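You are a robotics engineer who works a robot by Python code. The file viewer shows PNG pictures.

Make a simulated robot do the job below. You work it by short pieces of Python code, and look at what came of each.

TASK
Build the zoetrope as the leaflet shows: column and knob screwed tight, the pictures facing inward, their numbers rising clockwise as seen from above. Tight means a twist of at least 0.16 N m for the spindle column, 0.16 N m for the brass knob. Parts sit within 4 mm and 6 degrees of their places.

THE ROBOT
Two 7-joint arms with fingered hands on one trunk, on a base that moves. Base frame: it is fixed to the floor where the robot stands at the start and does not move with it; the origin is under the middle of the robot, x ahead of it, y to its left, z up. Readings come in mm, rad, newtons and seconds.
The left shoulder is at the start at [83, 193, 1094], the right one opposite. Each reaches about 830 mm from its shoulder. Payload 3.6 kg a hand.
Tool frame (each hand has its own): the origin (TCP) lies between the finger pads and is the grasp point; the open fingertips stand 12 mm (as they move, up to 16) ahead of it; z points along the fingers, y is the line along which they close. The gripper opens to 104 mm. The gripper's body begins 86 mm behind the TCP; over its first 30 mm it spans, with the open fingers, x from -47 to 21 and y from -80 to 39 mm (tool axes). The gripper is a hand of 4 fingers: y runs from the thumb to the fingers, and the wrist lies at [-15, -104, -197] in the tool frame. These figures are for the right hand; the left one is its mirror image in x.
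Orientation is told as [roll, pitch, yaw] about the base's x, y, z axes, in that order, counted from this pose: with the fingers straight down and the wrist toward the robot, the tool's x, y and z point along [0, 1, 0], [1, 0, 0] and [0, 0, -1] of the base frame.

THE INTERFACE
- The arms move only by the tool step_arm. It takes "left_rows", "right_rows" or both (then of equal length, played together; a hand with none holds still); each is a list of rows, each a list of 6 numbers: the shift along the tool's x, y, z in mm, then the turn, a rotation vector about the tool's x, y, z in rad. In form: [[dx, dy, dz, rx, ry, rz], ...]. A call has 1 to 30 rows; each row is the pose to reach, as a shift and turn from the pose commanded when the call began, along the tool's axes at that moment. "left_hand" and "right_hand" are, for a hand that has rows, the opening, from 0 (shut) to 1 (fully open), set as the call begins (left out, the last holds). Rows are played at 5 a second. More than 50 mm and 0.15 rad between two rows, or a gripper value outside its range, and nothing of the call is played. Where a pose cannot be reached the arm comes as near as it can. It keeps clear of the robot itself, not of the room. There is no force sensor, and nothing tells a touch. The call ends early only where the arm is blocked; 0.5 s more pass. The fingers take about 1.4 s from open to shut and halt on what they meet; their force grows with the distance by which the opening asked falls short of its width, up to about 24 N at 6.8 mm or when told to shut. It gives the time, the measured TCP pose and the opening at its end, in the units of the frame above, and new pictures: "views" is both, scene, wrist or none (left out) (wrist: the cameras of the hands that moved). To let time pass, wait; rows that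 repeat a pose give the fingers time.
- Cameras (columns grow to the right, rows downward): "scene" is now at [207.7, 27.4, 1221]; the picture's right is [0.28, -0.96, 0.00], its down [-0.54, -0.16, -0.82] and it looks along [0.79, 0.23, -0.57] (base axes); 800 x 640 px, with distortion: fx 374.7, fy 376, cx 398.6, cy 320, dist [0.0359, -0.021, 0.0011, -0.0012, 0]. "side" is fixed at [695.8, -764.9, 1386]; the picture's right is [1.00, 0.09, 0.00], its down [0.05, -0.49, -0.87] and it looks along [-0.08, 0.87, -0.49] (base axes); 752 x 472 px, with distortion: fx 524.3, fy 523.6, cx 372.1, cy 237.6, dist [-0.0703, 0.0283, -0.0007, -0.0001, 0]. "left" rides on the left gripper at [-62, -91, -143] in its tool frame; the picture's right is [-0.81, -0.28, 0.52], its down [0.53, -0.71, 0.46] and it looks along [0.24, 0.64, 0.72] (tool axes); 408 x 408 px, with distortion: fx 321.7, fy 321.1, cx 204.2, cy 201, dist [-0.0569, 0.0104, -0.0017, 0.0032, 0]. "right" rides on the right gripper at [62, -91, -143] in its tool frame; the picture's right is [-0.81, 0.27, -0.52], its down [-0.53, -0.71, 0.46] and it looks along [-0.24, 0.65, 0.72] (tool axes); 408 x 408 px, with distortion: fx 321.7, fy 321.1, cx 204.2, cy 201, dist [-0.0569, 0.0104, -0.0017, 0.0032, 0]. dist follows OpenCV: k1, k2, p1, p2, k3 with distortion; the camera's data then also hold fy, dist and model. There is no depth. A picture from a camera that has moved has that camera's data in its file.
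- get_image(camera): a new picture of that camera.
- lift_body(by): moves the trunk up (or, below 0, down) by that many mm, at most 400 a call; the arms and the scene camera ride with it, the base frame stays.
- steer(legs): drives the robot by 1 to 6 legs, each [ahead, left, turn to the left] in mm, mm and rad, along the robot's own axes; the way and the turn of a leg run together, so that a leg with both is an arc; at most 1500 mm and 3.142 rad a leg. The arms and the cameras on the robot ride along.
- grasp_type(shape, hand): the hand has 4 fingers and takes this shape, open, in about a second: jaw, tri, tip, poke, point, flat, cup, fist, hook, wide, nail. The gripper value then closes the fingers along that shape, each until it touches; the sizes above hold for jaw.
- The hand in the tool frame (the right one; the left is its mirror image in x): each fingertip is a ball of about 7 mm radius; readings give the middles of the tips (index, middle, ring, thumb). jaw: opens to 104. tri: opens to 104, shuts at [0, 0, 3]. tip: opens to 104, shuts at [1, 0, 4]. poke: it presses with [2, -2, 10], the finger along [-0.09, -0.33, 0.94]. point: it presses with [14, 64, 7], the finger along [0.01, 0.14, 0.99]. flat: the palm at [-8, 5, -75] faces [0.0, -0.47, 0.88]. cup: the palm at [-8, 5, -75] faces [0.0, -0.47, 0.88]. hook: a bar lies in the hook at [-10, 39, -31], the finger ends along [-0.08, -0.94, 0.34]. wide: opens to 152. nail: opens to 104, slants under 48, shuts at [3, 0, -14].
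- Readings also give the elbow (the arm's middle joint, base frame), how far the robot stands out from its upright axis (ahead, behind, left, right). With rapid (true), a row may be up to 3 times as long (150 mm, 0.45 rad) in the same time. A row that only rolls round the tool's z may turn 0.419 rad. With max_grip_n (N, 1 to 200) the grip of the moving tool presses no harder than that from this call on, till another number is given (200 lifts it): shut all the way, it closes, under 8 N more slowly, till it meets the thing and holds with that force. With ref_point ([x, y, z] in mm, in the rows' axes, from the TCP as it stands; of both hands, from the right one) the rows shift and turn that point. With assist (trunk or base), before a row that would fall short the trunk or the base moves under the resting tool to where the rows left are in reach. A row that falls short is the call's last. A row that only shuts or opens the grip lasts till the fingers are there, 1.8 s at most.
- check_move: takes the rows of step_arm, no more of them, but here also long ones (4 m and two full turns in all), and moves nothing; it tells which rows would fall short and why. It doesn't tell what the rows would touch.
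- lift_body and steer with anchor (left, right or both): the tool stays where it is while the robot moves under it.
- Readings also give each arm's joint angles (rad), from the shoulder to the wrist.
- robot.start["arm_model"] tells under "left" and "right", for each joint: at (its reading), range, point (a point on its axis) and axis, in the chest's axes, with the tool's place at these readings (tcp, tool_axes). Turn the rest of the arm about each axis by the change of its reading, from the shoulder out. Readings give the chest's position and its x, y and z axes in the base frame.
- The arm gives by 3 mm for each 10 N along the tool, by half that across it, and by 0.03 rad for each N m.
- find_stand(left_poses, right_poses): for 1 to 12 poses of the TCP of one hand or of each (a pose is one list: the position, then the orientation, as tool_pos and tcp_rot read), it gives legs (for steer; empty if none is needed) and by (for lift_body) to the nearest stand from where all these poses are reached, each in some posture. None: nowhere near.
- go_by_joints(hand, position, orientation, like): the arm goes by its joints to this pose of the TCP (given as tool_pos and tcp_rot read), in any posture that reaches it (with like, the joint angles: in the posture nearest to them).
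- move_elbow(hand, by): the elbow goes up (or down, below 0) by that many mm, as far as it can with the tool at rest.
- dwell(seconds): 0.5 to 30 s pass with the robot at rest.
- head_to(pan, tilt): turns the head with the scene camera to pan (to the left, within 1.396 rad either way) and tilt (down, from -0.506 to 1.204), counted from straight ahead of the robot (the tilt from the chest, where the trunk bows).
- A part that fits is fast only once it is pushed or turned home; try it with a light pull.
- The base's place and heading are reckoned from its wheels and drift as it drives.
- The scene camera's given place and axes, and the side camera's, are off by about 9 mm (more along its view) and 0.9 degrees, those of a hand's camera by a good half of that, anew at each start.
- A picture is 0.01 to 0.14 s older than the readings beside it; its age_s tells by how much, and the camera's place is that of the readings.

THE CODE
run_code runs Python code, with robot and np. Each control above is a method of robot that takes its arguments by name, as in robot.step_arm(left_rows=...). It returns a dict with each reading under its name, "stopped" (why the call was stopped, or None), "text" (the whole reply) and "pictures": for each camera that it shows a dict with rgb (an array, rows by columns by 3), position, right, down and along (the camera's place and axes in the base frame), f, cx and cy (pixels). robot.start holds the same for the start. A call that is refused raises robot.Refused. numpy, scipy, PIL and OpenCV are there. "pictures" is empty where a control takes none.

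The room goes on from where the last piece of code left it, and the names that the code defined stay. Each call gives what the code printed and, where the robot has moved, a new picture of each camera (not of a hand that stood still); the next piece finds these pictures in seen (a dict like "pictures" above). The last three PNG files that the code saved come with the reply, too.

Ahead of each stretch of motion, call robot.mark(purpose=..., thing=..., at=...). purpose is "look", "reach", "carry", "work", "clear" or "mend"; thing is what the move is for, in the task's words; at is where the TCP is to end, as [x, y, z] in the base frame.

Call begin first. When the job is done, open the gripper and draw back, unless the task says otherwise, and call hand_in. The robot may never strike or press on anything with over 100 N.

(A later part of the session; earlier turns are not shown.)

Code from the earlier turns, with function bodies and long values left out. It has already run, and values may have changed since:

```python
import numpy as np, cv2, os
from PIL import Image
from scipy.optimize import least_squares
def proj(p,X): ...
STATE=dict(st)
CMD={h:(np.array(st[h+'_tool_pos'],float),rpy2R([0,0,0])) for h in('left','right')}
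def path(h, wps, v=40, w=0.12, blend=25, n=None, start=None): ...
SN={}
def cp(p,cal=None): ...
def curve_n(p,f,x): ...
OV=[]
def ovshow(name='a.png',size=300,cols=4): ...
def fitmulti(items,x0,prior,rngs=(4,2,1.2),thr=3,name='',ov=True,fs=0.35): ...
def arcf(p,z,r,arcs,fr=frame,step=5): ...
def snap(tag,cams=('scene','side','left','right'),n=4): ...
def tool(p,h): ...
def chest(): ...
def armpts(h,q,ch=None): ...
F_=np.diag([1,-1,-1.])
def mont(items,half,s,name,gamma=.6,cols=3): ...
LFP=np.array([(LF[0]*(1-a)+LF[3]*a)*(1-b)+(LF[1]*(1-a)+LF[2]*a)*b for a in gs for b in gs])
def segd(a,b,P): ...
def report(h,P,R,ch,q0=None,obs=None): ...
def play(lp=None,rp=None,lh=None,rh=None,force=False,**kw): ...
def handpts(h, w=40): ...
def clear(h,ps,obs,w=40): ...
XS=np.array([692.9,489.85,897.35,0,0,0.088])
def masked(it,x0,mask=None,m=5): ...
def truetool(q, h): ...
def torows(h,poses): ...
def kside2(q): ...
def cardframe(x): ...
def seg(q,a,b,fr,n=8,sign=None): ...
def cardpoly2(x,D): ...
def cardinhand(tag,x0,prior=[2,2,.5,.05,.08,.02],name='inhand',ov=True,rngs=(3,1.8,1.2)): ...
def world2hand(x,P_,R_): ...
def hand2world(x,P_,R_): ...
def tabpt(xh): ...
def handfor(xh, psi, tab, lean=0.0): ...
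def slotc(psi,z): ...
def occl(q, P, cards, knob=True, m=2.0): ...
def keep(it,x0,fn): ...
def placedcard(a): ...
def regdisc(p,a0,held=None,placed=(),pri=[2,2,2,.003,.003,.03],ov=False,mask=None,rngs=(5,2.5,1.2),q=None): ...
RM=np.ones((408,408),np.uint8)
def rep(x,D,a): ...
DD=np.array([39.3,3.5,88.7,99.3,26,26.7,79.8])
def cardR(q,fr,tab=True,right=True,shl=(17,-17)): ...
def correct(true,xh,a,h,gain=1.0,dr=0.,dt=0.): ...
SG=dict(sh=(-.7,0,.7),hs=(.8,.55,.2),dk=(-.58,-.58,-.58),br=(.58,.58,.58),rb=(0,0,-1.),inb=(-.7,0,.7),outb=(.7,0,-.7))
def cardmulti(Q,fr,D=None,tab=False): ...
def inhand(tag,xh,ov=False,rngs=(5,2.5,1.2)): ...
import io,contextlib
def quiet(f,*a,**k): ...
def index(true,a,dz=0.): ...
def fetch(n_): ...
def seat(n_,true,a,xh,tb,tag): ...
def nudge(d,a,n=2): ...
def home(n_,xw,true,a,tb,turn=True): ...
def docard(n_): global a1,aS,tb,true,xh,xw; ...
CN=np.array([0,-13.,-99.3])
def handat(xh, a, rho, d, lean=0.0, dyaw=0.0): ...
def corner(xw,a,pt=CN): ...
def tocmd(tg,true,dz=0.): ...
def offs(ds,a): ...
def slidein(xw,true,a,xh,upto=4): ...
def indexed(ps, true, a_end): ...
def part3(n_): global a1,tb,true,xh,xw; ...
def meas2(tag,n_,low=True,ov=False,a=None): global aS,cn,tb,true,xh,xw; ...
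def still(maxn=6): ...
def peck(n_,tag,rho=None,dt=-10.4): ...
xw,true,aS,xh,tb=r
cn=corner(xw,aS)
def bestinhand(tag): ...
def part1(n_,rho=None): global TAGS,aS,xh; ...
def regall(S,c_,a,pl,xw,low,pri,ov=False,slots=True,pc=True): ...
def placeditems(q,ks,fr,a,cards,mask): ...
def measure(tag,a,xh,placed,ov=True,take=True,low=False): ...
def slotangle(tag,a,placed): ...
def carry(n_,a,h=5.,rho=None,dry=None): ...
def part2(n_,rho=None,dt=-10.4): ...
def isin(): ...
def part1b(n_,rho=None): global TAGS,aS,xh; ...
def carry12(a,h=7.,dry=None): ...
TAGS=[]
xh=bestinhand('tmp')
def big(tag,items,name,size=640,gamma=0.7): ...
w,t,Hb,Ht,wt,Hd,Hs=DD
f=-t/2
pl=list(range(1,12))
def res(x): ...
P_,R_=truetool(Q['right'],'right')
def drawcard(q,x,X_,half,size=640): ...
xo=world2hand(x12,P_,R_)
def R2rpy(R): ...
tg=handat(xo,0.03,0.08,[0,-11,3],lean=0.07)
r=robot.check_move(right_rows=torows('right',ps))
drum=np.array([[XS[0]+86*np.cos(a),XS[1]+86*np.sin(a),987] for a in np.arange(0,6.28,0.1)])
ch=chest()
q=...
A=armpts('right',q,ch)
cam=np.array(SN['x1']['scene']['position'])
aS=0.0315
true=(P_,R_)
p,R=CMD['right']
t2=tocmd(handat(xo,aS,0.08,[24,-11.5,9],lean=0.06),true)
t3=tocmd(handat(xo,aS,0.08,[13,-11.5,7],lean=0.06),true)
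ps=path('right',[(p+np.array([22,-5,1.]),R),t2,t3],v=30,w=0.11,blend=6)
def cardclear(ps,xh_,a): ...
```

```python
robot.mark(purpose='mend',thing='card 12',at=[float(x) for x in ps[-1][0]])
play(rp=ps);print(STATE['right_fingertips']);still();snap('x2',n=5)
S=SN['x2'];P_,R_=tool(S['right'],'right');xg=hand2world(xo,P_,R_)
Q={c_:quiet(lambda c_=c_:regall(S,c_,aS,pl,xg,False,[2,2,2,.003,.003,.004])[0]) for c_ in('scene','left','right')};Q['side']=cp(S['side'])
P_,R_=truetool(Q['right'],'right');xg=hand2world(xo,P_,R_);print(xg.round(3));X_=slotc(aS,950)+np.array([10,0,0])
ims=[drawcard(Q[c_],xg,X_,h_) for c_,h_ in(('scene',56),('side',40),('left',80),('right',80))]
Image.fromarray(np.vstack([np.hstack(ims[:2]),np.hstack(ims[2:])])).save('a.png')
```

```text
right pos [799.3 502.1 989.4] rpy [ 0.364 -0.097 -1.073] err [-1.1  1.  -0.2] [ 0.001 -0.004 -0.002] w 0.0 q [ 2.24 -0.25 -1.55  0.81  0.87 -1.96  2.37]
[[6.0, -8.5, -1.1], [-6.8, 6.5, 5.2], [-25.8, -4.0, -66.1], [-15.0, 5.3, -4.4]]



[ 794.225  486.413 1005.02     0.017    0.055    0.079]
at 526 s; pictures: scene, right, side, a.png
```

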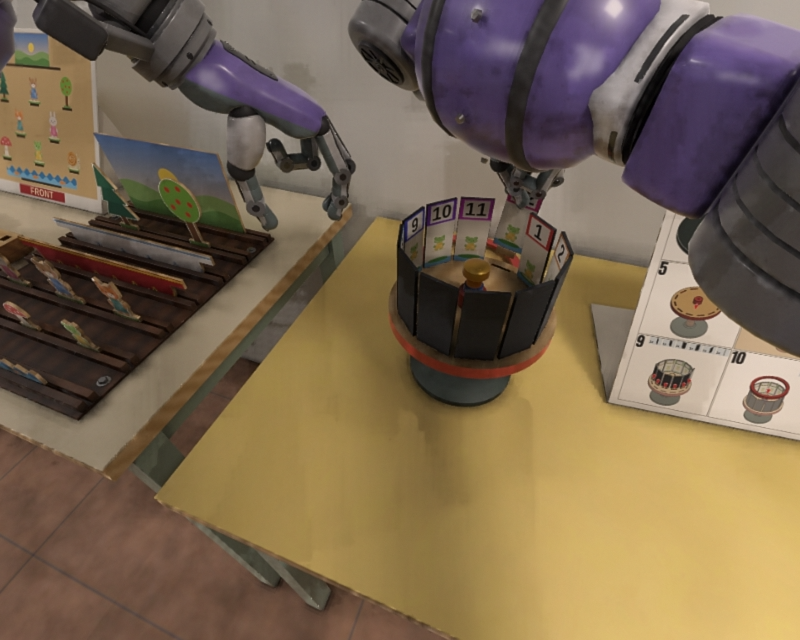

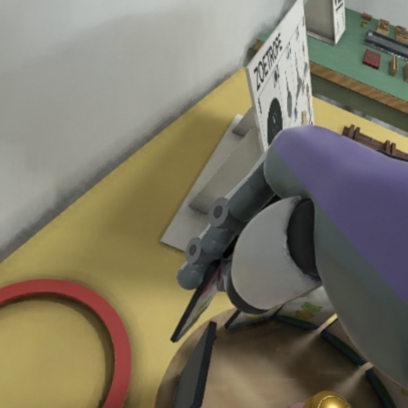

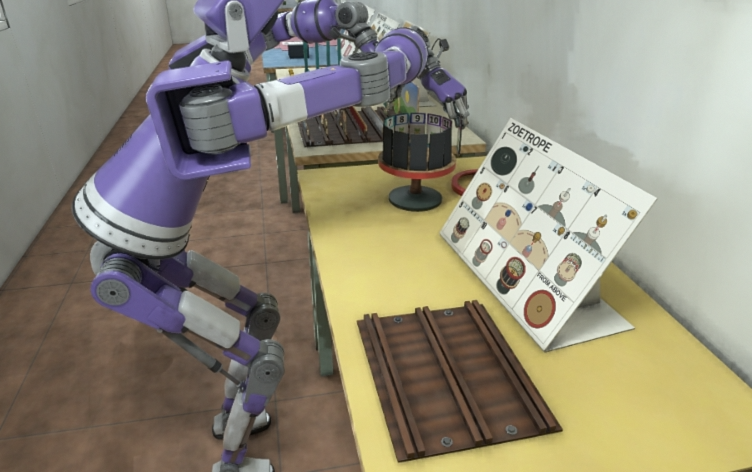

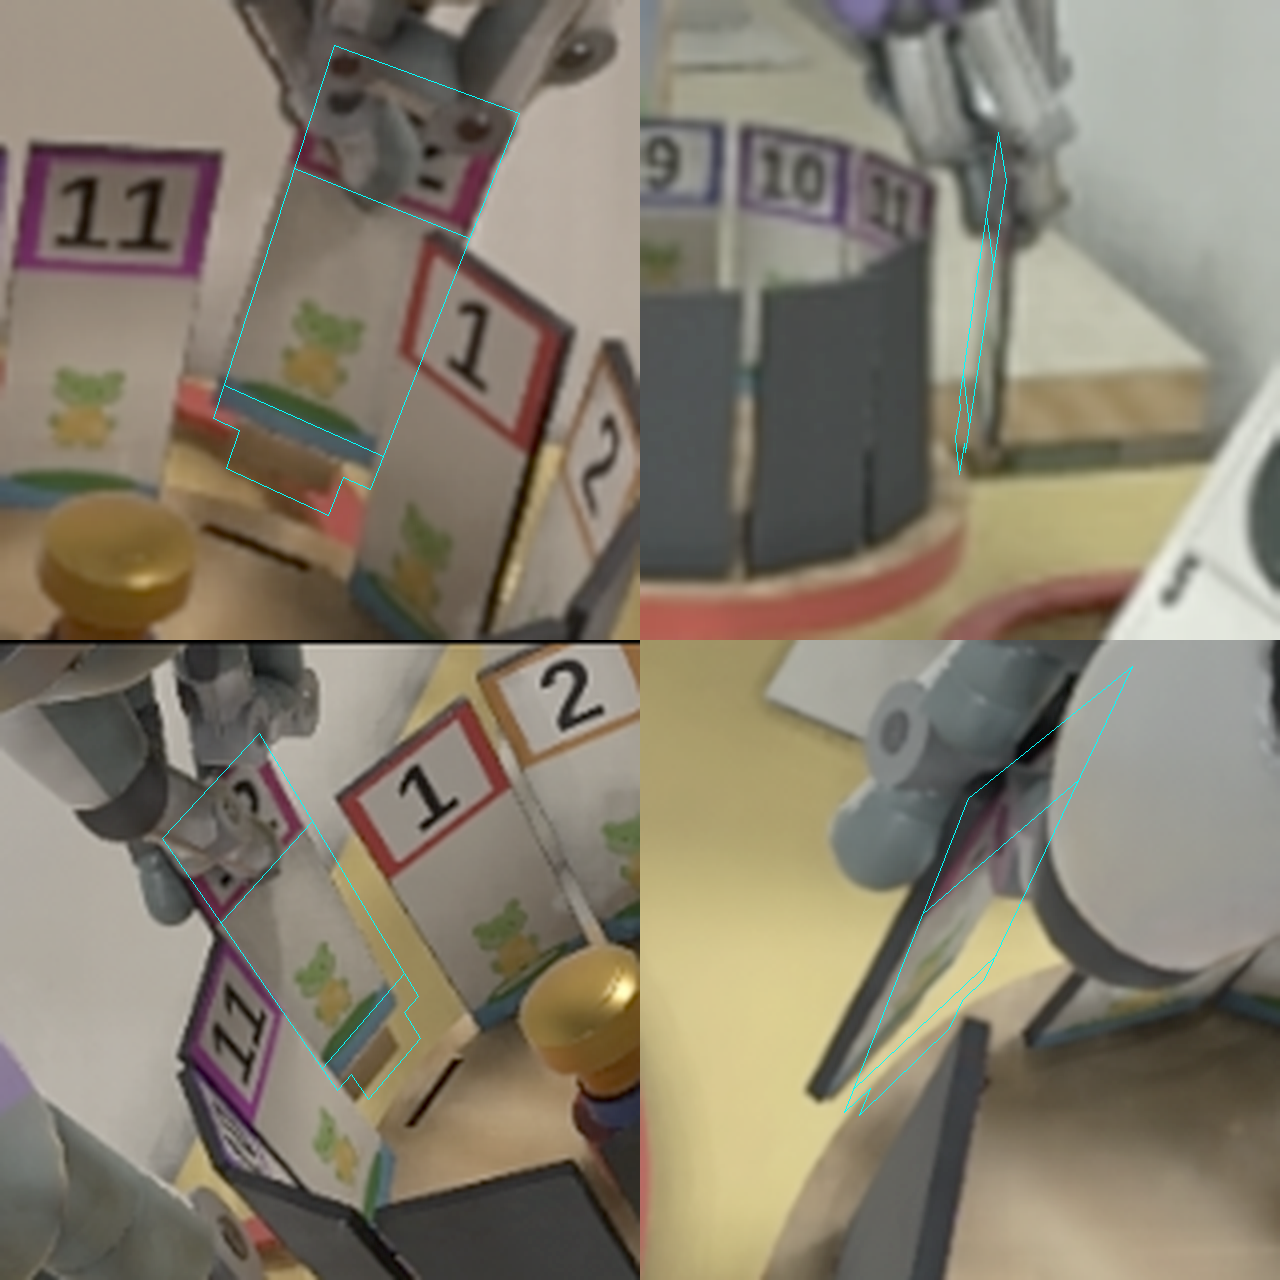

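```python
def unc(c_,half,pt):
    uv0=proj(Q[c_],np.array([X_],float))[0];return np.array([int(uv0[0]-half),int(uv0[1]-half)])+np.array(pt)/(640/(2*half))
obs=[('scene',(f,w/2,-Hb),unc('scene',56,(222,405))),('scene',(f,w/2,-Hd),unc('scene',56,(298,163))),('scene',(f,-w/2,-Hd),unc('scene',56,(468,232))),('scene',(f,-13,-Ht),unc('scene',56,(328,492))),
('left',(f,-w/2,-Hd),unc('left',80,(300,195))),('left',(f,-w/2,-Hb),unc('left',80,(397,365))),('left',(f,-13,-Ht),unc('left',80,(400,410))),
('right',(f,w/2,-Hb),unc('right',80,(182,461))),('right',(t/2,w/2,-Hb),unc('right',80,(168,450))),('right',(f,w/2,-Hd),unc('right',80,(285,265)))]
s=least_squares(res,xg);x12=s.x;print(x12.round(3),s.fun.round(1))
def card12items(Q,x0,cards):
    w,t,Hb,Ht,wt,Hd,Hs=DD;f=-t/2;its=[];c,R=cardframe(x0)
    def sg(q,A,B,n,inside,col):
        it=seg(q,A,B,cardframe,n);uv,nn=curve_n(q,it[1],x0);ui=proj(q,(c+R@np.array(inside,float))[None])[0]
        return it+(tuple(np.sign(((ui-uv.mean(0))*nn.mean(0)).sum())*np.array(col)),)
    for c_,q in Q.items():
        H=lambda y0,y1,z,n,s:seg(q,(f,y0,-z),(f,y1,-z),cardframe,n)+(SG[s],)
        V=lambda y,z0,z1,n,s:seg(q,(f,y,-z0),(f,y,-z1),cardframe,n)+(SG[s],)
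        if c_=='scene': its+=[H(17,-17,Hb,14,'sh'),H(18.6,16.5,Hs,2,'hs'),H(-16.5,-18.6,Hs,2,'hs'),H(18.5,14,Hd,3,'dk'),H(-12,-18.5,Hd,3,'dk'),V(w/2,82,86,2,'inb'),V(-w/2,82,86,2,'outb'),V(-w/2,30,77,8,'dk')]
        if c_=='left': its+=[H(17,-17,Hb,14,'sh'),H(18.6,16.5,Hs,2,'hs'),H(-16.5,-18.6,Hs,2,'hs'),H(18.5,12,Hd,3,'dk'),H(-14,-18.5,Hd,2,'dk'),V(w/2,29,77,14,'br'),V(-w/2,55,77,6,'rb'),V(-w/2,82,87,2,'outb'),sg(q,(f,-w/2,-12),(f,-w/2,-24),4,(f,0,-18),(0,-1,0))]
        if c_=='right': its+=[sg(q,(t/2,w/2,-30),(t/2,w/2,-85),14,(f,w/2,-57),SG['dk']),sg(q,(f,w/2,-30),(f,w/2,-76),12,(t/2,w/2,-53),SG['dk']),sg(q,(f+0.8,w/2,-Hb),(t/2-0.8,w/2,-Hb),2,(0,w/2,-80),SG['dk'])]
    its=[keep(i,x0,lambda q,P:occl(q,P,cards,m=1.5)&(P[:,2]>897.8)) for i in its];return [i for i in its if i]
RM0=RM
def meas12(tag,guess=None,low=True,take=True,ov=True):
    global xw,true,aS,xh,tb,cn,Q
    if take: still();snap(tag,('scene','left','right'),5)
    S=SN[tag];P_,R_=tool(S['right'],'right');x0=hand2world(xh,P_,R_) if guess is None else guess;b=io.StringIO();pl=list(range(1,12))
    with contextlib.redirect_stdout(b):
        for it in range(2):
            ang=[regall(S,c_,aS,pl,x0,low,[2,2,2,.003,.003,.06])[1][5] for c_ in('left','scene')];aS=aS+np.mean(ang)
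            if np.abs(ang).max()<0.01: break
        rr={c_:regall(S,c_,aS,pl,x0,low,[2,2,2,.003,.003,.004],ov=ov) for c_ in('scene','left','right')};Q={k:v[0] for k,v in rr.items()}
    print([l for l in b.getvalue().split('\n') if l.startswith('reg right')])
    true=truetool(Q['right'],'right');cards=[placedcard(aS+k*np.pi/6) for k in pl]
    if guess is None: x0=hand2world(xh,*true)
    x=fitmulti(card12items(Q,x0,cards),x0,[2,2,1,.05,.05,.05],rngs=(4,2.5),name='card0',ov=False)
    xw=fitmulti(card12items(Q,x,cards),x,[1,1,1,.03,.03,.03],rngs=(2,1.2),name='card',ov=ov);tb=rep(xw,DD,aS);cn=corner(xw,aS);xh=world2hand(xw,*true)
    print('  disc %.4f'%aS,np.round(ang,4),'corner',cn.round(2),'left corner',corner(xw,aS,CN*[1,-1,1]).round(2),'xh',xh.round(3),'off',(true[0]-CMD['right'][0]).round(2));TAGS.append(tag)
    if ov: ovshow('a.png',420,3)
meas12('x2',guess=x12,low=False,take=False)
```

```text
[ 795.979  485.208 1004.568    0.129   -0.009    0.123] [-1.7  0.1  0.   0.6  1.8  0.3  0.4  0.8  0.8 -2.5 -0.3 -0.6 -0.4 -1.4 -0.4  0.9 -0.8  0.3 -0.9  0.7]
['reg right [-0.135  1.76  -1.201  0.001  0.001  0.001] +- [0.207 0.573 0.902 0.005 0.005 0.005] inl 36/39 md 0.11']
card0 [ 794.089  487.019 1005.181    0.114   -0.021    0.11 ] +- [0.8   0.96  0.41  0.019 0.004 0.011] inl 77/80 md 0.13
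card [ 793.606  487.572 1005.498    0.102   -0.02     0.109] +- [0.737 0.845 0.388 0.018 0.004 0.01 ] inl 81/85 md 0.10
  tab radial,tangential,height [17.83  4.86  9.46] yaw,lean,roll [ 0.064 -0.02   0.109]
  disc 0.0376 [0.006 0.006] corner [18.69 -8.04  8.04] left corner [16.97 17.75 10.88] xh [-5.443 -9.837 16.994 -0.423  0.353  0.053] off [-1.04 -0.77  1.04]
at 526 s; pictures: a.png
```

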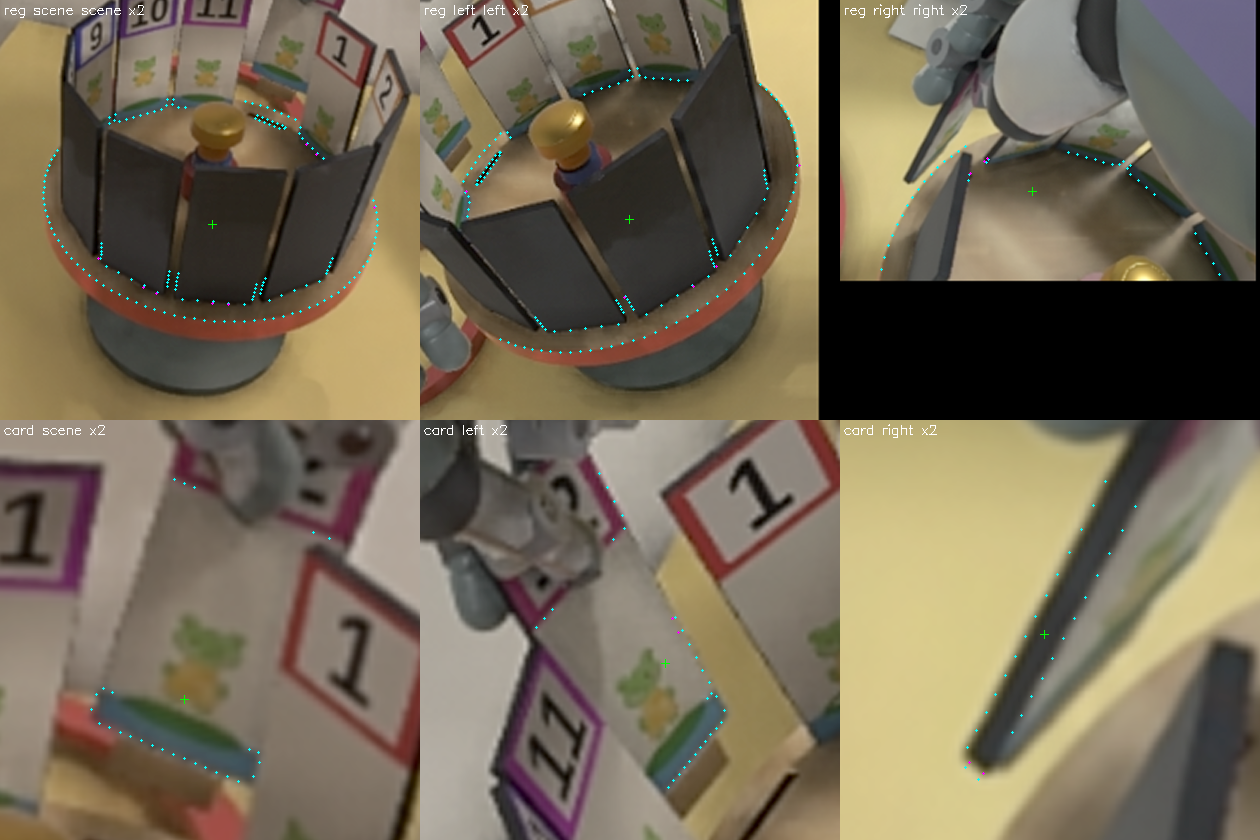

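```python
tg=lambda d,rho=0.095,lean=0.05:tocmd(handat(xh,aS,rho,d,lean=lean),true)
ps=[tg([16,-9.6,7.5],0.1,0.02),tg([10,-11,6]),tg([4,-11,4.5]),tg([1,-10.8,3.5]),tg([0,-10.8,3])]
print(cardclear([handat(xh,aS,0.095,[0,-10.8,3],lean=0.05)],xh,aS))
robot.mark(purpose='carry',thing='card 12',at=[float(x) for x in ps[-1][0]])
play(rp=ps);print(STATE['right_fingertips']);meas12('x3',low=True)
mont([(t_,c_,slotc(aS,903)) for t_ in TAGS[-1:] for c_ in('right','left','scene')],26,7,'b.png',gamma=.8)
```

```text
[(4, 3, 10)]
right pos [787.9 498.8 983.7] rpy [ 0.292 -0.081 -1.129] err [-0.8  0.  -0.1] [ 0.001 -0.002 -0.   ] w 0.0 q [ 2.24 -0.31 -1.52  0.69  0.9  -2.    2.34]
[[6.0, -8.5, -1.1], [-6.8, 6.5, 5.2], [-25.8, -4.0, -66.1], [-15.0, 5.3, -4.4]]
['reg right [-0.595  0.78  -0.539 -0.001 -0.002  0.002] +- [0.136 0.512 0.795 0.005 0.005 0.004] inl 45/46 md 0.13']
card0 [ 783.937  485.119 1000.178    0.059    0.056    0.108] +- [0.5   0.517 0.277 0.015 0.004 0.009] inl 84/91 md 0.13
card [ 783.825  485.117 1000.24     0.053    0.056    0.106] +- [0.543 0.566 0.318 0.018 0.005 0.011] inl 86/93 md 0.10
  tab radial,tangential,height [0.98 2.17 4.31] yaw,lean,roll [0.014 0.056 0.106]
  disc 0.0392 [ 0.004 -0.001] corner [  1.08 -10.76   2.93] left corner [ 0.87 15.1   5.69] xh [ -4.957 -10.64   17.531  -0.406   0.355   0.066] off [-0.01 -1.    0.25]
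at 527 s; pictures: scene, right, side, a.png, b.png
```

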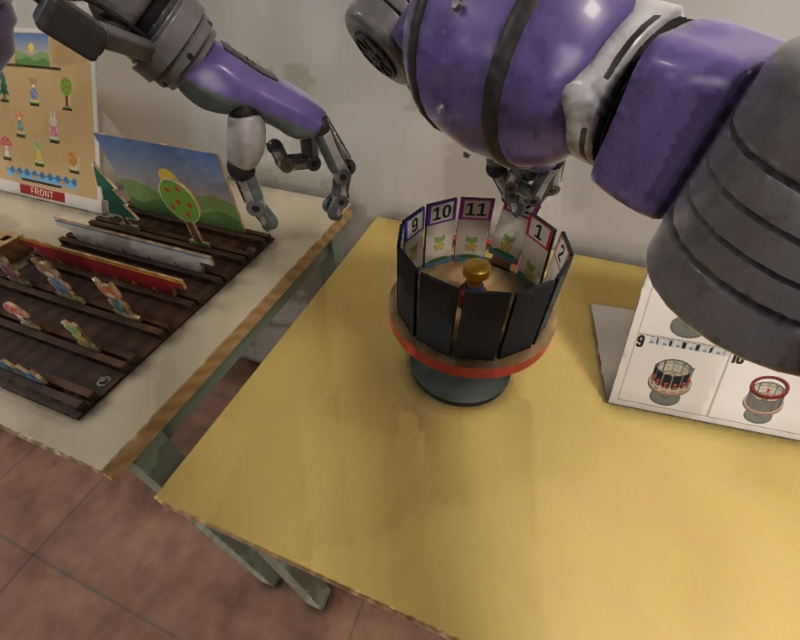

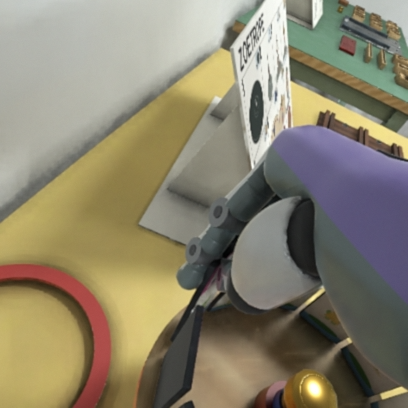

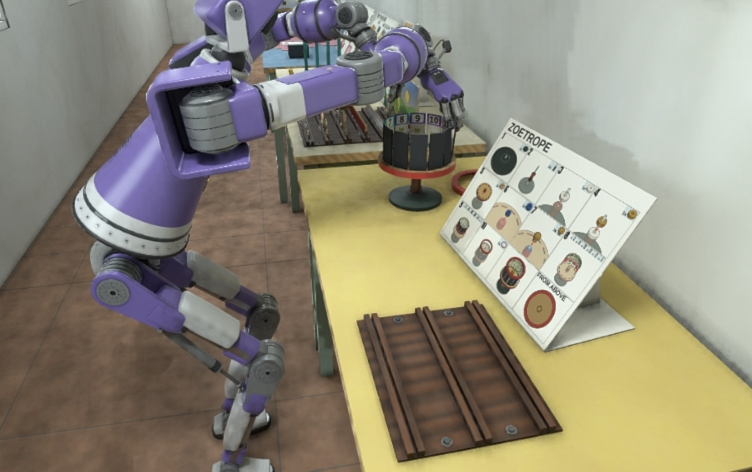

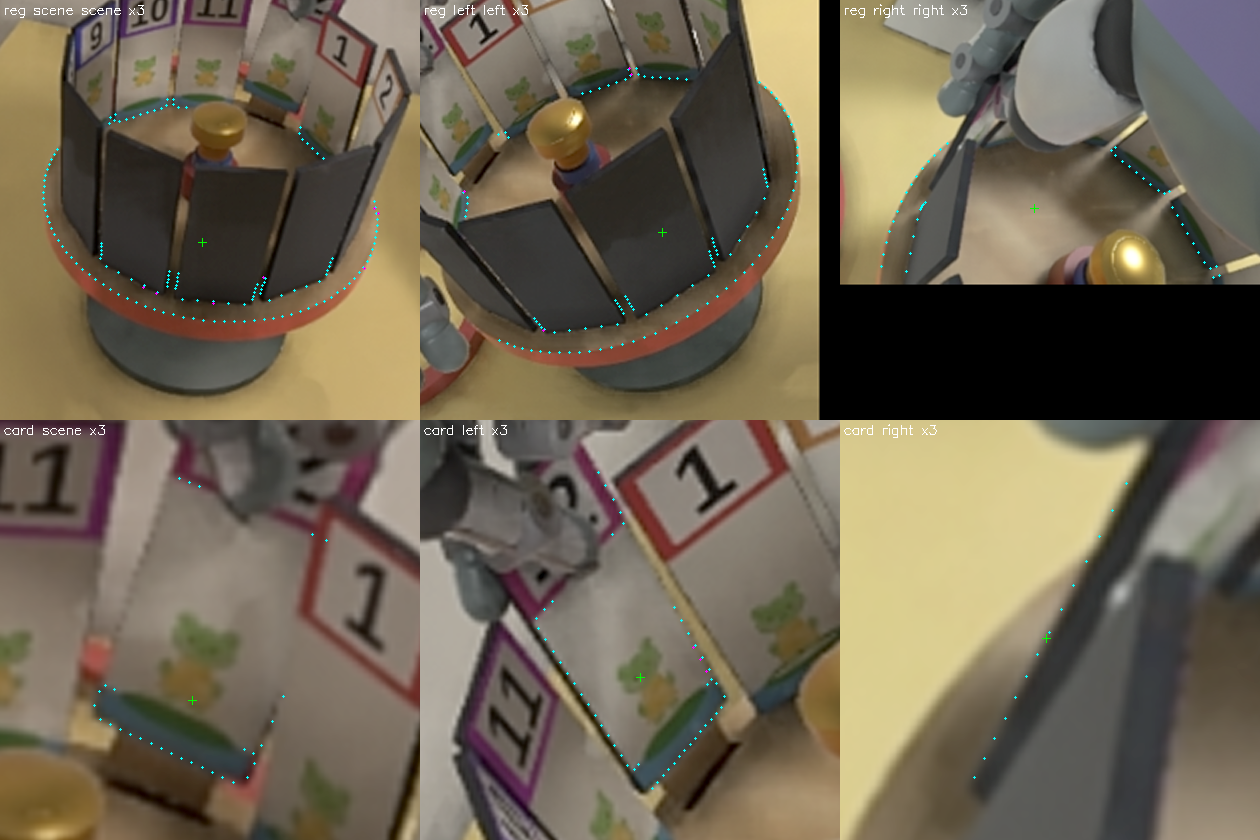

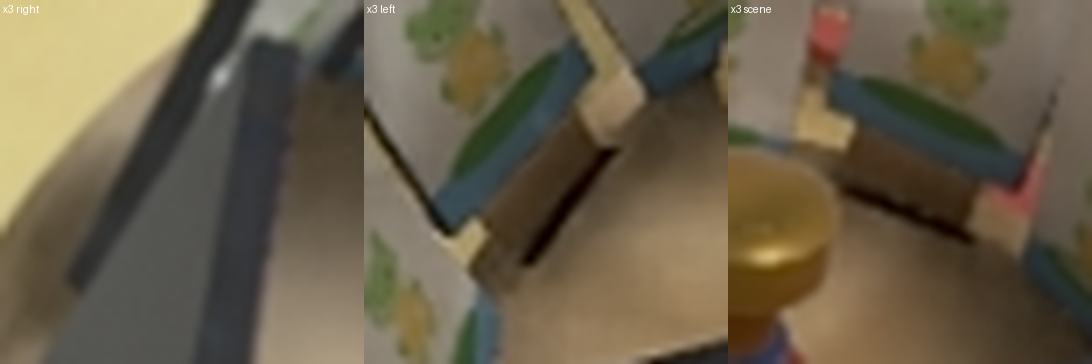

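```python
tg=lambda d:tocmd(handat(xh,aS,xw[5],d,lean=xw[4],dyaw=xw[3]-aS),true)
play(rp=[tg([0.0,-10.8,2.0]),tg([-0.1,-10.8,0.3]),tg([-0.1,-10.8,-2.0])]);print(STATE['right_fingertips']);meas12('x4',low=True,ov=False)
mont([(t_,c_,slotc(aS,903)) for t_ in TAGS[-2:] for c_ in('right','left','scene')],26,7,'b.png',gamma=.8)
```

```text
right pos [787.4 499.  979.3] rpy [ 0.292 -0.081 -1.129] err [-0.1  0.3  0.4] [ 0.001 -0.002 -0.   ] w 0.0 q [ 2.23 -0.3  -1.52  0.71  0.9  -2.01  2.35]
[[6.0, -8.5, -1.1], [-7.0, 6.2, 6.7], [-25.8, -4.0, -66.1], [-15.0, 5.3, -4.4]]
['reg right [ 0.498  1.501 -0.209 -0.001  0.     0.002] +- [0.15  0.535 0.754 0.005 0.004 0.005] inl 42/44 md 0.11']
card0 [781.097 485.381 996.408   0.039   0.041   0.096] +- [0.461 0.422 0.233 0.014 0.005 0.007] inl 77/88 md 0.09
card [781.109 485.35  996.353   0.042   0.039   0.097] +- [0.444 0.436 0.241 0.013 0.004 0.007] inl 80/91 md 0.10
  tab radial,tangential,height [0.04 1.54 0.25] yaw,lean,roll [0.002 0.04  0.097]
  disc 0.0405 [ 0.003 -0.001] corner [  0.01 -11.39  -1.01] left corner [ 0.07 14.48  1.5 ] xh [-5.225 -9.597 18.404 -0.418  0.339  0.054] off [-0.58 -1.45  0.63]
at 528 s; pictures: scene, right, side, b.png
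```

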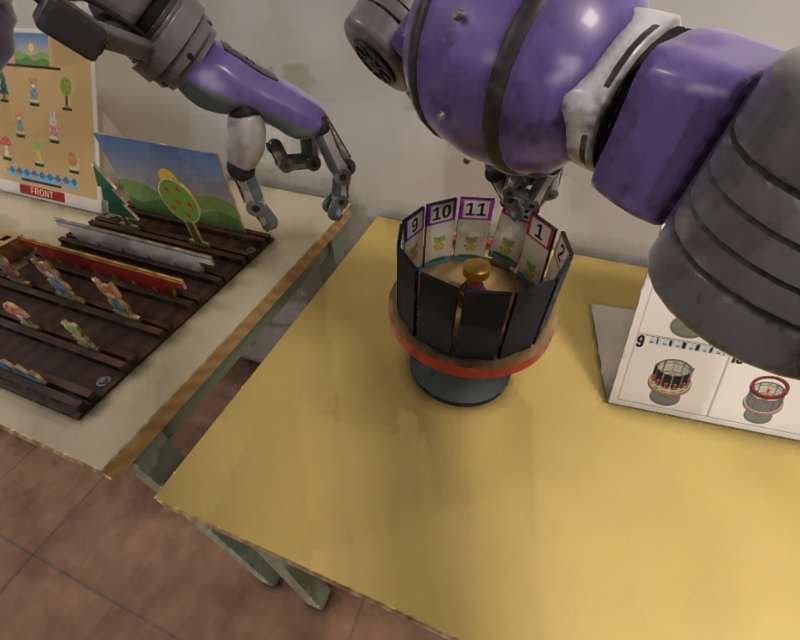

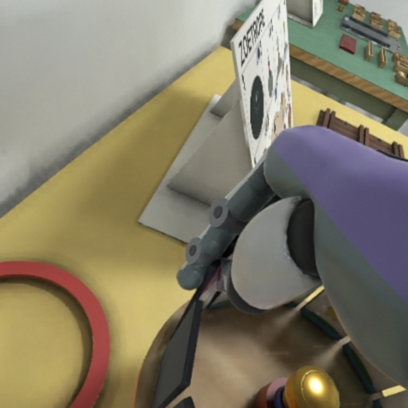

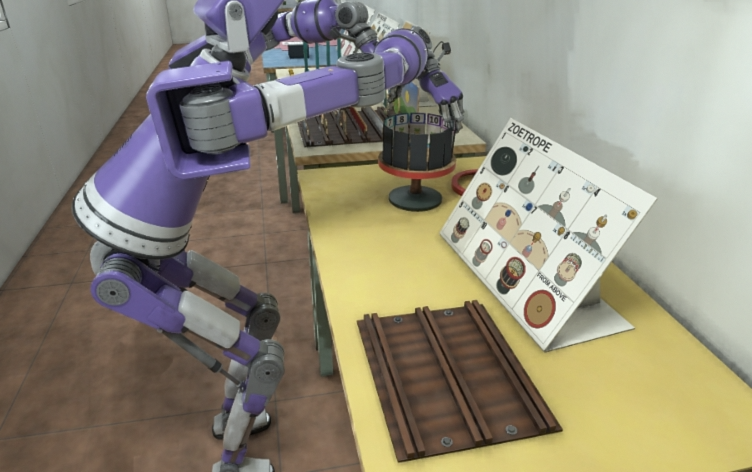

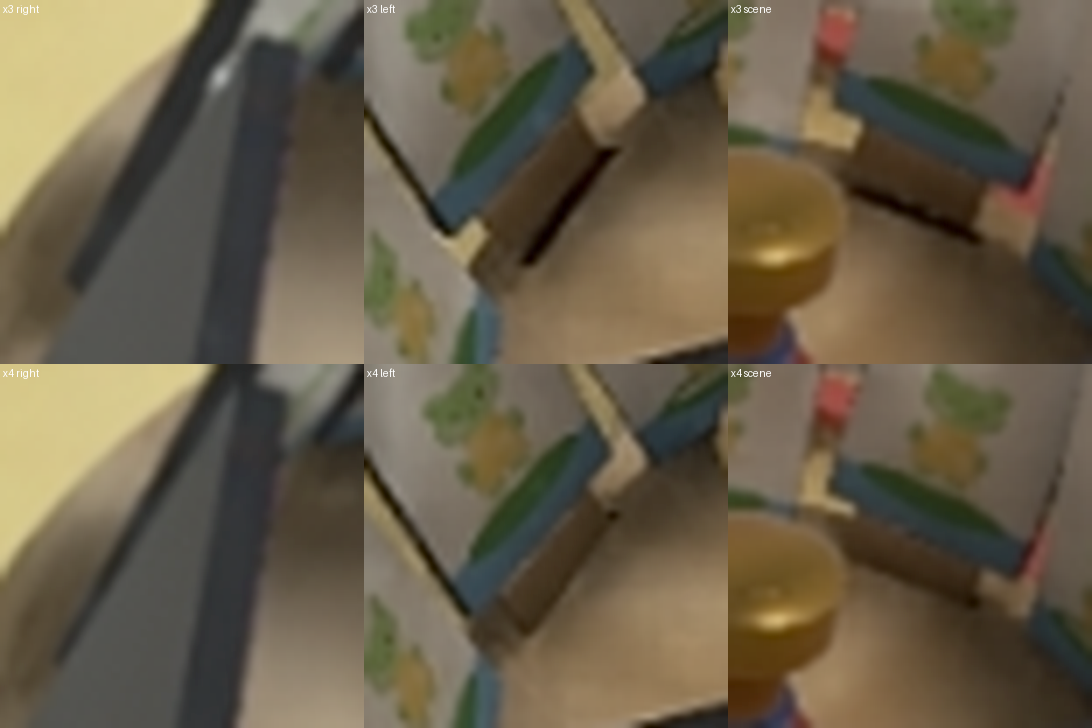

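```python
seq=[(-12.7,-1.4,0.097,0.04),(-13.9,-2.0,0.09,0.04),(-14.4,-2.8,0.075,0.035),(-14.7,-3.8,0.055,0.03)]
play(rp=[tocmd(handat(xh,aS,r,[0.1,y,h_],lean=le,dyaw=min(0,y+13)/84),true) for y,h_,r,le in seq]);print(STATE['right_fingertips']);aS-=0.015;meas12('x5',low=True,ov=False)
mont([(t_,c_,slotc(aS,903)) for t_ in TAGS[-2:] for c_ in('right','left','scene')],26,7,'b.png',gamma=.8)
```

```text
right pos [786.5 498.  975.2] rpy [ 0.283 -0.122 -1.144] err [-0.7 -0.6 -0.3] [ 0.002 -0.001  0.004] w 0.0 q [ 2.22 -0.34 -1.55  0.64  0.88 -2.01  2.33]
[[6.0, -8.5, -1.1], [-7.0, 6.2, 6.7], [-25.8, -4.0, -66.1], [-15.0, 5.3, -4.4]]
['reg right [ 0.377  0.719 -0.706  0.    -0.     0.   ] +- [0.186 0.509 0.722 0.005 0.005 0.005] inl 34/34 md 0.10']
card0 [780.475 485.316 992.664   0.03    0.037   0.059] +- [0.447 0.44  0.246 0.013 0.005 0.008] inl 79/89 md 0.11
card [780.626 485.104 992.548   0.038   0.037   0.064] +- [0.428 0.412 0.234 0.012 0.005 0.007] inl 76/84 md 0.10
  tab radial,tangential,height [-0.13  0.08 -3.83] yaw,lean,roll [0.021 0.037 0.064]
  disc 0.0161 [ 0.002 -0.002] corner [  0.12 -12.89  -4.66] left corner [-0.38 13.05 -3.01] xh [ -5.369 -10.792  17.677  -0.406   0.344   0.066] off [-1.02 -1.33  0.38]
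at 529 s; pictures: scene, right, side, b.png
```

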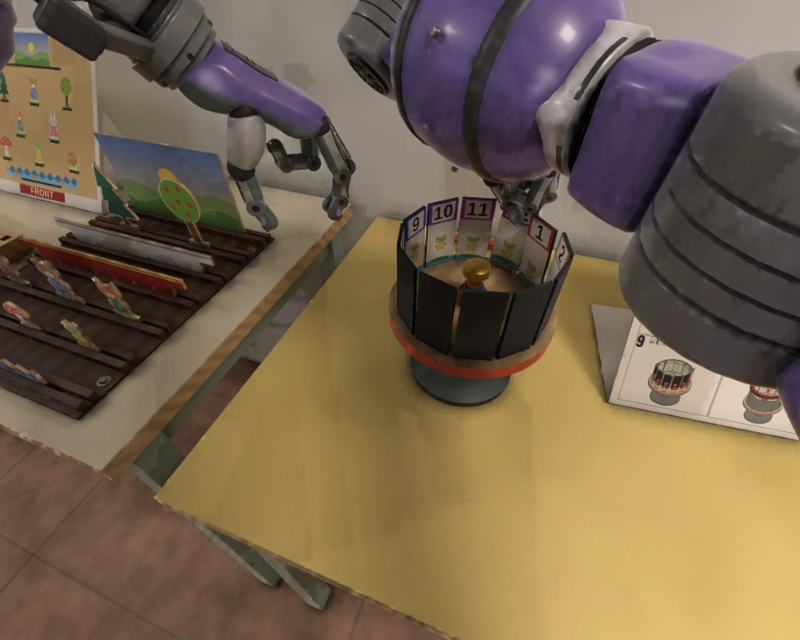

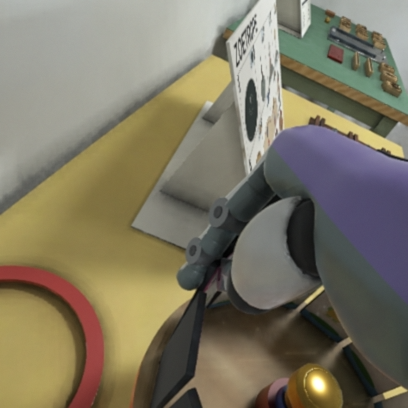

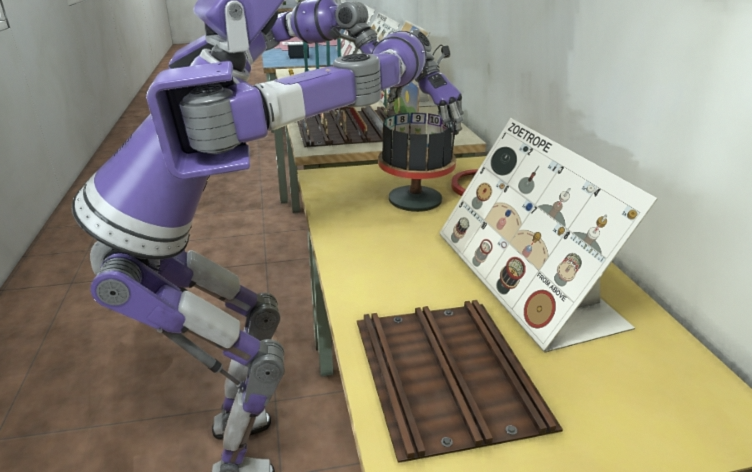

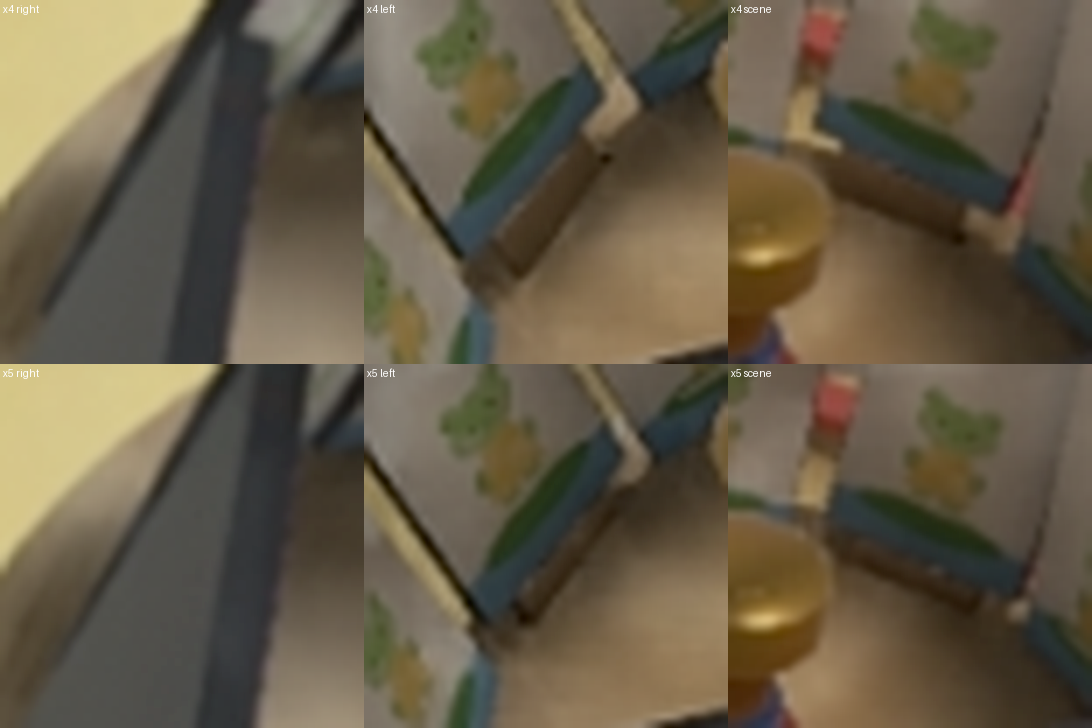

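```python
ps=[tocmd(handat(xh,aS,r,[0,-13,h_],lean=le,dyaw=0.01),true) for r,h_,le in((0.03,-7.0,0.03),(0.012,-9.6,0.02),(0.008,-10.8,0.018))]
robot.mark(purpose='work',thing='card 12',at=[float(x) for x in ps[-1][0]])
play(rp=ps);print(STATE['right_fingertips'],STATE['right_elbow']);meas12('x6',low=True,ov=False)
mont([(t_,c_,slotc(aS,903)) for t_ in TAGS[-1:] for c_ in('right','left','scene')],26,7,'b.png',gamma=.8);print(list(SN)[:200])
```

```text
Traceback (most recent call last):
  File "code218", line 3, in <module>
    play(rp=ps);print(STATE['right_fingertips'],STATE['right_elbow']);meas12('x6',low=True,ov=False)
    ~~~~^^^^^^^
  File "code97", line 9, in play
    if 'fall short' in t or 'every row' not in t: raise RuntimeError(t[:900])
                                                  ^^^^^^^^^^^^^^^^^^^^^^^^^^^
RuntimeError: right hand would fall short: row 1, 2, 3 (row 1: the arm would meet the robot's body; short by 3.0 mm and 0.035 rad; no clear posture reaches the last pose from here; it does with the base 100.0 mm ahead and 0.0 to the left; it does with the tool turned by [0.227, -0.087, 0.087] rad about the base axes; with assist the robot looks for a place from which the rows are in reach)
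right fingertips at the last pose, as now bent (base frame): [[787.0, 514.0, 969.0], [784.0, 494.0, 962.0], [740.0, 499.0, 1023.0], [773.0, 492.0, 969.0]]
at 529 s; pictures: scene, side
```

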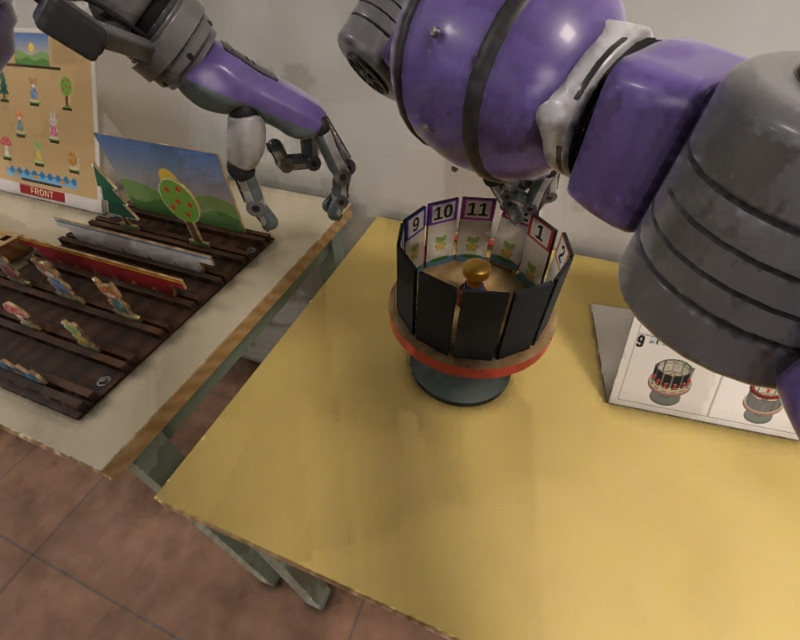

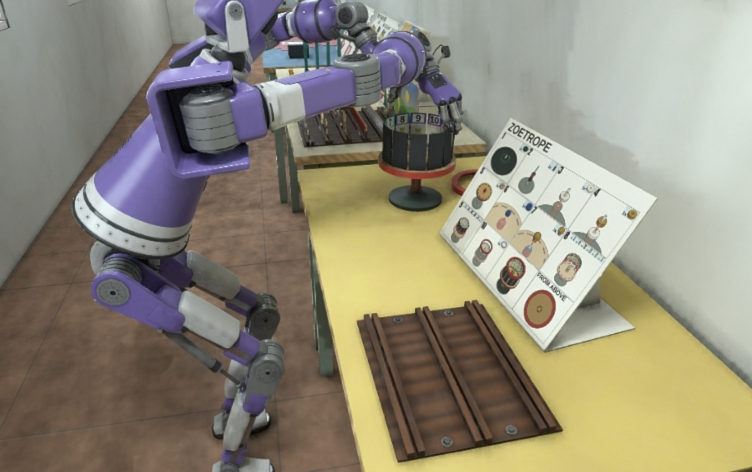

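```python
seq=[(0.04,-4.9,0.06,0.036),(0.11,-6.5,0.04,0.03),(0.19,-9.0,0.018,0.02),(0.25,-10.6,0.006,0.012),(0.27,-10.9,0.004,0.01)]
ps=[tocmd(handat(xh,aS+da,r,[0,-13,h_],lean=le,dyaw=0.012),true) for da,h_,r,le in seq]
robot.mark(purpose='work',thing='card 12',at=[float(x) for x in ps[-1][0]])
play(rp=ps);print(STATE['right_fingertips'],STATE['right_elbow']);aS+=0.27;meas12('x6',low=True,ov=False)
mont([(t_,c_,slotc(aS,903)) for t_ in TAGS[-1:] for c_ in('right','left','scene')],26,7,'b.png',gamma=.8);print(list(SN)[:200])
```

```text
right pos [775.2 528.3 969.5] rpy [ 0.281 -0.188 -0.887] err [-3.1  1.2  1.3] [-0.001  0.003 -0.001] w 0.0 q [ 2.21 -0.31 -1.61  0.82  0.86 -1.93  2.25]
[[4.4, -7.8, -1.7], [-8.1, 4.0, 4.9], [-25.8, -4.0, -66.1], [-15.0, 6.9, -4.3]] [571.5, 308.0, 1126.5]
['reg right [-0.611  1.935  0.174 -0.001  0.001  0.001] +- [0.324 0.462 0.72  0.005 0.005 0.005] inl 29/30 md 0.10']
card0 [769.414 514.374 988.079   0.293  -0.032  -0.024] +- [0.942 0.504 0.466 0.011 0.006 0.009] inl 57/68 md 0.10
card [769.42  514.331 988.073   0.299  -0.032  -0.021] +- [0.858 0.447 0.477 0.011 0.006 0.008] inl 61/70 md 0.10
  tab radial,tangential,height [-0.51  1.09 -8.51] yaw,lean,roll [ 0.028 -0.032 -0.021]
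  disc 0.2711 [-0.001  0.001] corner [ -0.15 -11.9   -8.23] left corner [-0.87 14.08 -8.78] xh [-7.129 -8.608 20.136 -0.401  0.3    0.044] off [-2.54 -0.91  1.19]
['s0', 's1', 's2', 's3', 's4', 't0', 't1', 't2', 't3', 't4', 't5', 't60', 't61', 't62', 't7a0', 't70', 't7a1', 't71', 't7a2', 't72', 't8a', 't80', 't81', 't82', 't9', 't10', 't11', 't12', 't13', 't14', 't15a', 't150', 't151', 't152', 't153', 't16', 't17', 't18', 't19', 't20', 't21', 't22', 't23', 't24', 't25', 't25b', 't26', 't27', 't28', 't29', 't30', 't31', 't32', 't33', 't34', 't35', 't36', 't37', 't38', 't39', 't40', 't41', 't42', 't43', 't44', 't45', 't46', 'u0', 'u1', 'u2', 'u3', 'u4', 'u5', 'u6', 'u7', 'u8', 'u9', 'u10', 'u11', 'u12', 'u13', 'u14', 'v0', 'v1', 'v2', 'v3', 'v4', 'v5', 'v6', 'v7', 'v8', 'v9', 'v10', 'v11', 'v12a', 'v12_0', 'v12_1', 'v12_2', 'v13', 'v14a', 'v14_0', 'v14_1', 'v14_2', 'v14_3', 'v15', 'v16a', 'v16b', 'v16c', 'v16d', 'v16e', 'v16f', 'v17', 'v18', 'v19', 'v20', 'v21', 'v22', 'v23', 'v24', 'v25', 'v26', 'v27', 'v28', 'v29', 'v30', 'v31', 'v32', 'v32b', 'v32c', 'v32d', 'w3r', 'w3a', 'w3b', 'w3xb', 'w3y', 'w3z', 'w3e', 'w3f', 'w3g', 'w3h', 'w3i', 'w3d', 'w4r', 'w4a', 'w4b', 'w4c', 'tmp', 'w4i', 'w4z', 'w5r', 'w5a', 'w5b', 'w5i', 'w5z', 'w6r', 'w6a', 'w6b', 'w6c', 'w6d', 'w6e', 'w6f', 'w6g', 'w6i', 'w6z', 'w7r', 'w7a', 'w7b', 'w7i', 'w7z', 'w8r', 'w8a', 'w8b', 'w8i', 'w8z', 'w9r', 'w9a', 'w9b', 'w9i', 'w9z', 'w10r', 'w10a', 'w10b', 'w10i', 'w10z', 'w11r', 'w11a', 'w11b', 'w11i', 'w11z', 'w12r', 'w12a', 'x1', 'x2', 'x3', 'x4', 'x5', 'x6']
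at 530 s; pictures: scene, right, side, b.png
```

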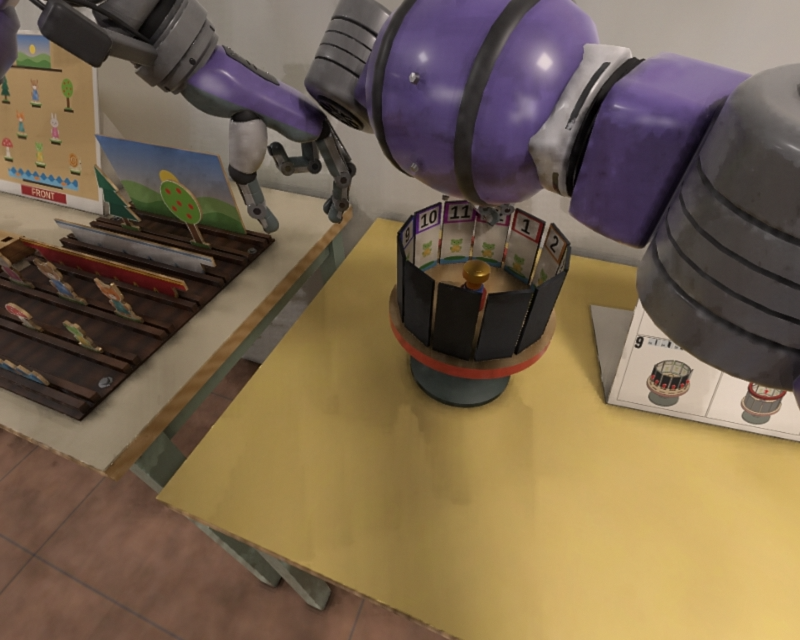

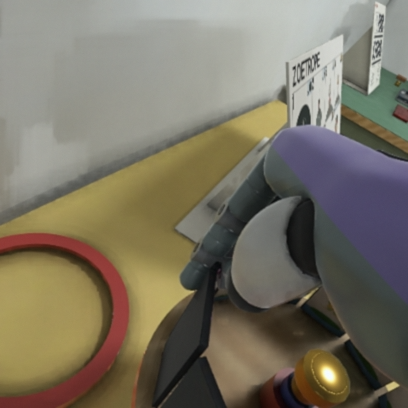

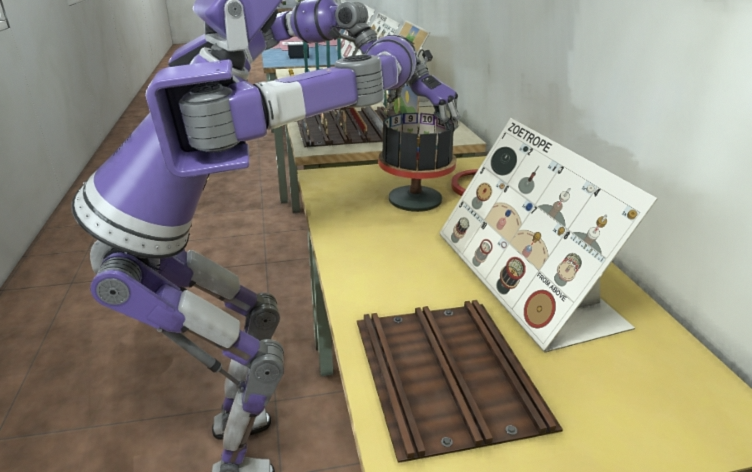

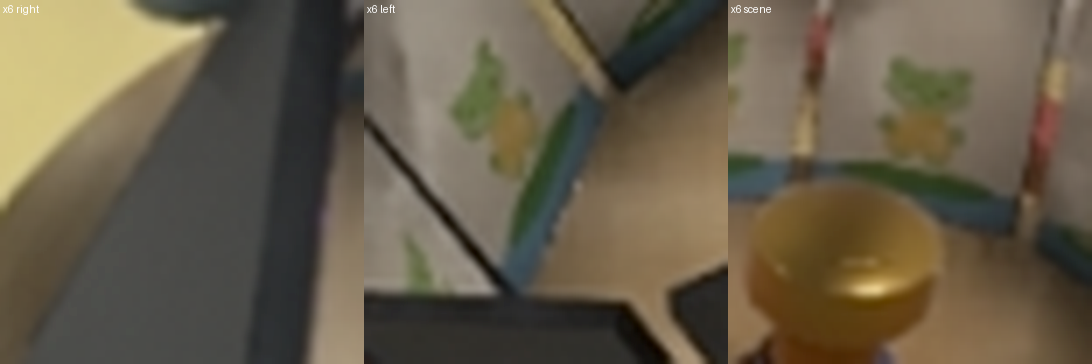

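```python
its=[]
def rfr(x): return np.array([x[0],x[1],0.]),np.eye(3)
tags=['w4a','w6a','w11a','w12a','x2','x6','w8z','w3e']
for t_ in tags:
    q=cp(SN[t_]['right']);x0=np.array([875,585,794,95,77,780.])
    hid=lambda q,P:occl(q,P,[placedcard(k*np.pi/12) for k in range(24)],m=8)&np.array([np.linalg.norm((np.array(q['position'])+(p-np.array(q['position']))*(897-q['position'][2])/(p[2]-q['position'][2]))[:2]-XS[:2])>103 for p in P])
    for z,r,arcs in((lambda x:x[2],lambda x:x[3],[(60,300)]),(lambda x:x[2],lambda x:x[4],[(-70,70)]),(lambda x:x[5],lambda x:x[4],[(130,230)]),(lambda x:x[5],lambda x:x[3],[(-50,50)])):
        its.append(keep(masked(arcf(q,z,r,arcs,rfr,5),x0,RM),x0,hid))
its=[i for i in its if i];OV.clear()
xr=fitmulti(its,x0,[10,10,5,5,5,1.],rngs=(7,4,2,1.2),name='ring');ovshow('a.png',380,4)
best=[]
for t_,S_ in SN.items():
    for c_,p in S_.items():
        if c_=='side': continue
        P=np.array([[800,255,850.]]);q=cp(p);d=P[0]-np.array(q['position']);uv=proj(q,P)[0];H_,W_=p['rgb'].shape[:2]
        if d@np.array(q['along'])>0.6*np.linalg.norm(d) and 30<uv[0]<W_-30 and 30<uv[1]<H_-30: best.append((round(np.linalg.norm(d)/(375 if c_=='scene' else 321),2),t_,c_))
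print(sorted(best)[:25])
```

```text
ring [868.509 588.654 796.924  92.161  80.316 800.241] +- [0.635 0.204 1.22  0.467 0.554 1.349] inl 132/410 md 0.56
[(np.float64(0.98), 't31', 'right'), (np.float64(1.02), 't32', 'right'), (np.float64(1.07), 't24', 'right'), (np.float64(1.07), 't26', 'right'), (np.float64(1.07), 't27', 'right'), (np.float64(1.07), 't28', 'right'), (np.float64(1.07), 't29', 'right'), (np.float64(1.07), 't30', 'right'), (np.float64(1.13), 'u0', 'right'), (np.float64(1.13), 'u1', 'right'), (np.float64(1.13), 'u10', 'right'), (np.float64(1.13), 'u4', 'right'), (np.float64(1.16), 'u0', 'scene'), (np.float64(1.16), 'u1', 'scene'), (np.float64(1.16), 'u10', 'scene'), (np.float64(1.16), 'u11', 'scene'), (np.float64(1.16), 'u14', 'scene'), (np.float64(1.16), 'u3', 'scene'), (np.float64(1.17), 'u4', 'scene'), (np.float64(1.17), 'u5', 'scene'), (np.float64(1.17), 'u6', 'scene'), (np.float64(1.17), 'u7', 'scene'), (np.float64(1.17), 'u8', 'scene'), (np.float64(1.17), 'u9', 'scene'), (np.float64(1.23), 't0', 'right')]
at 530 s; pictures: a.png
```

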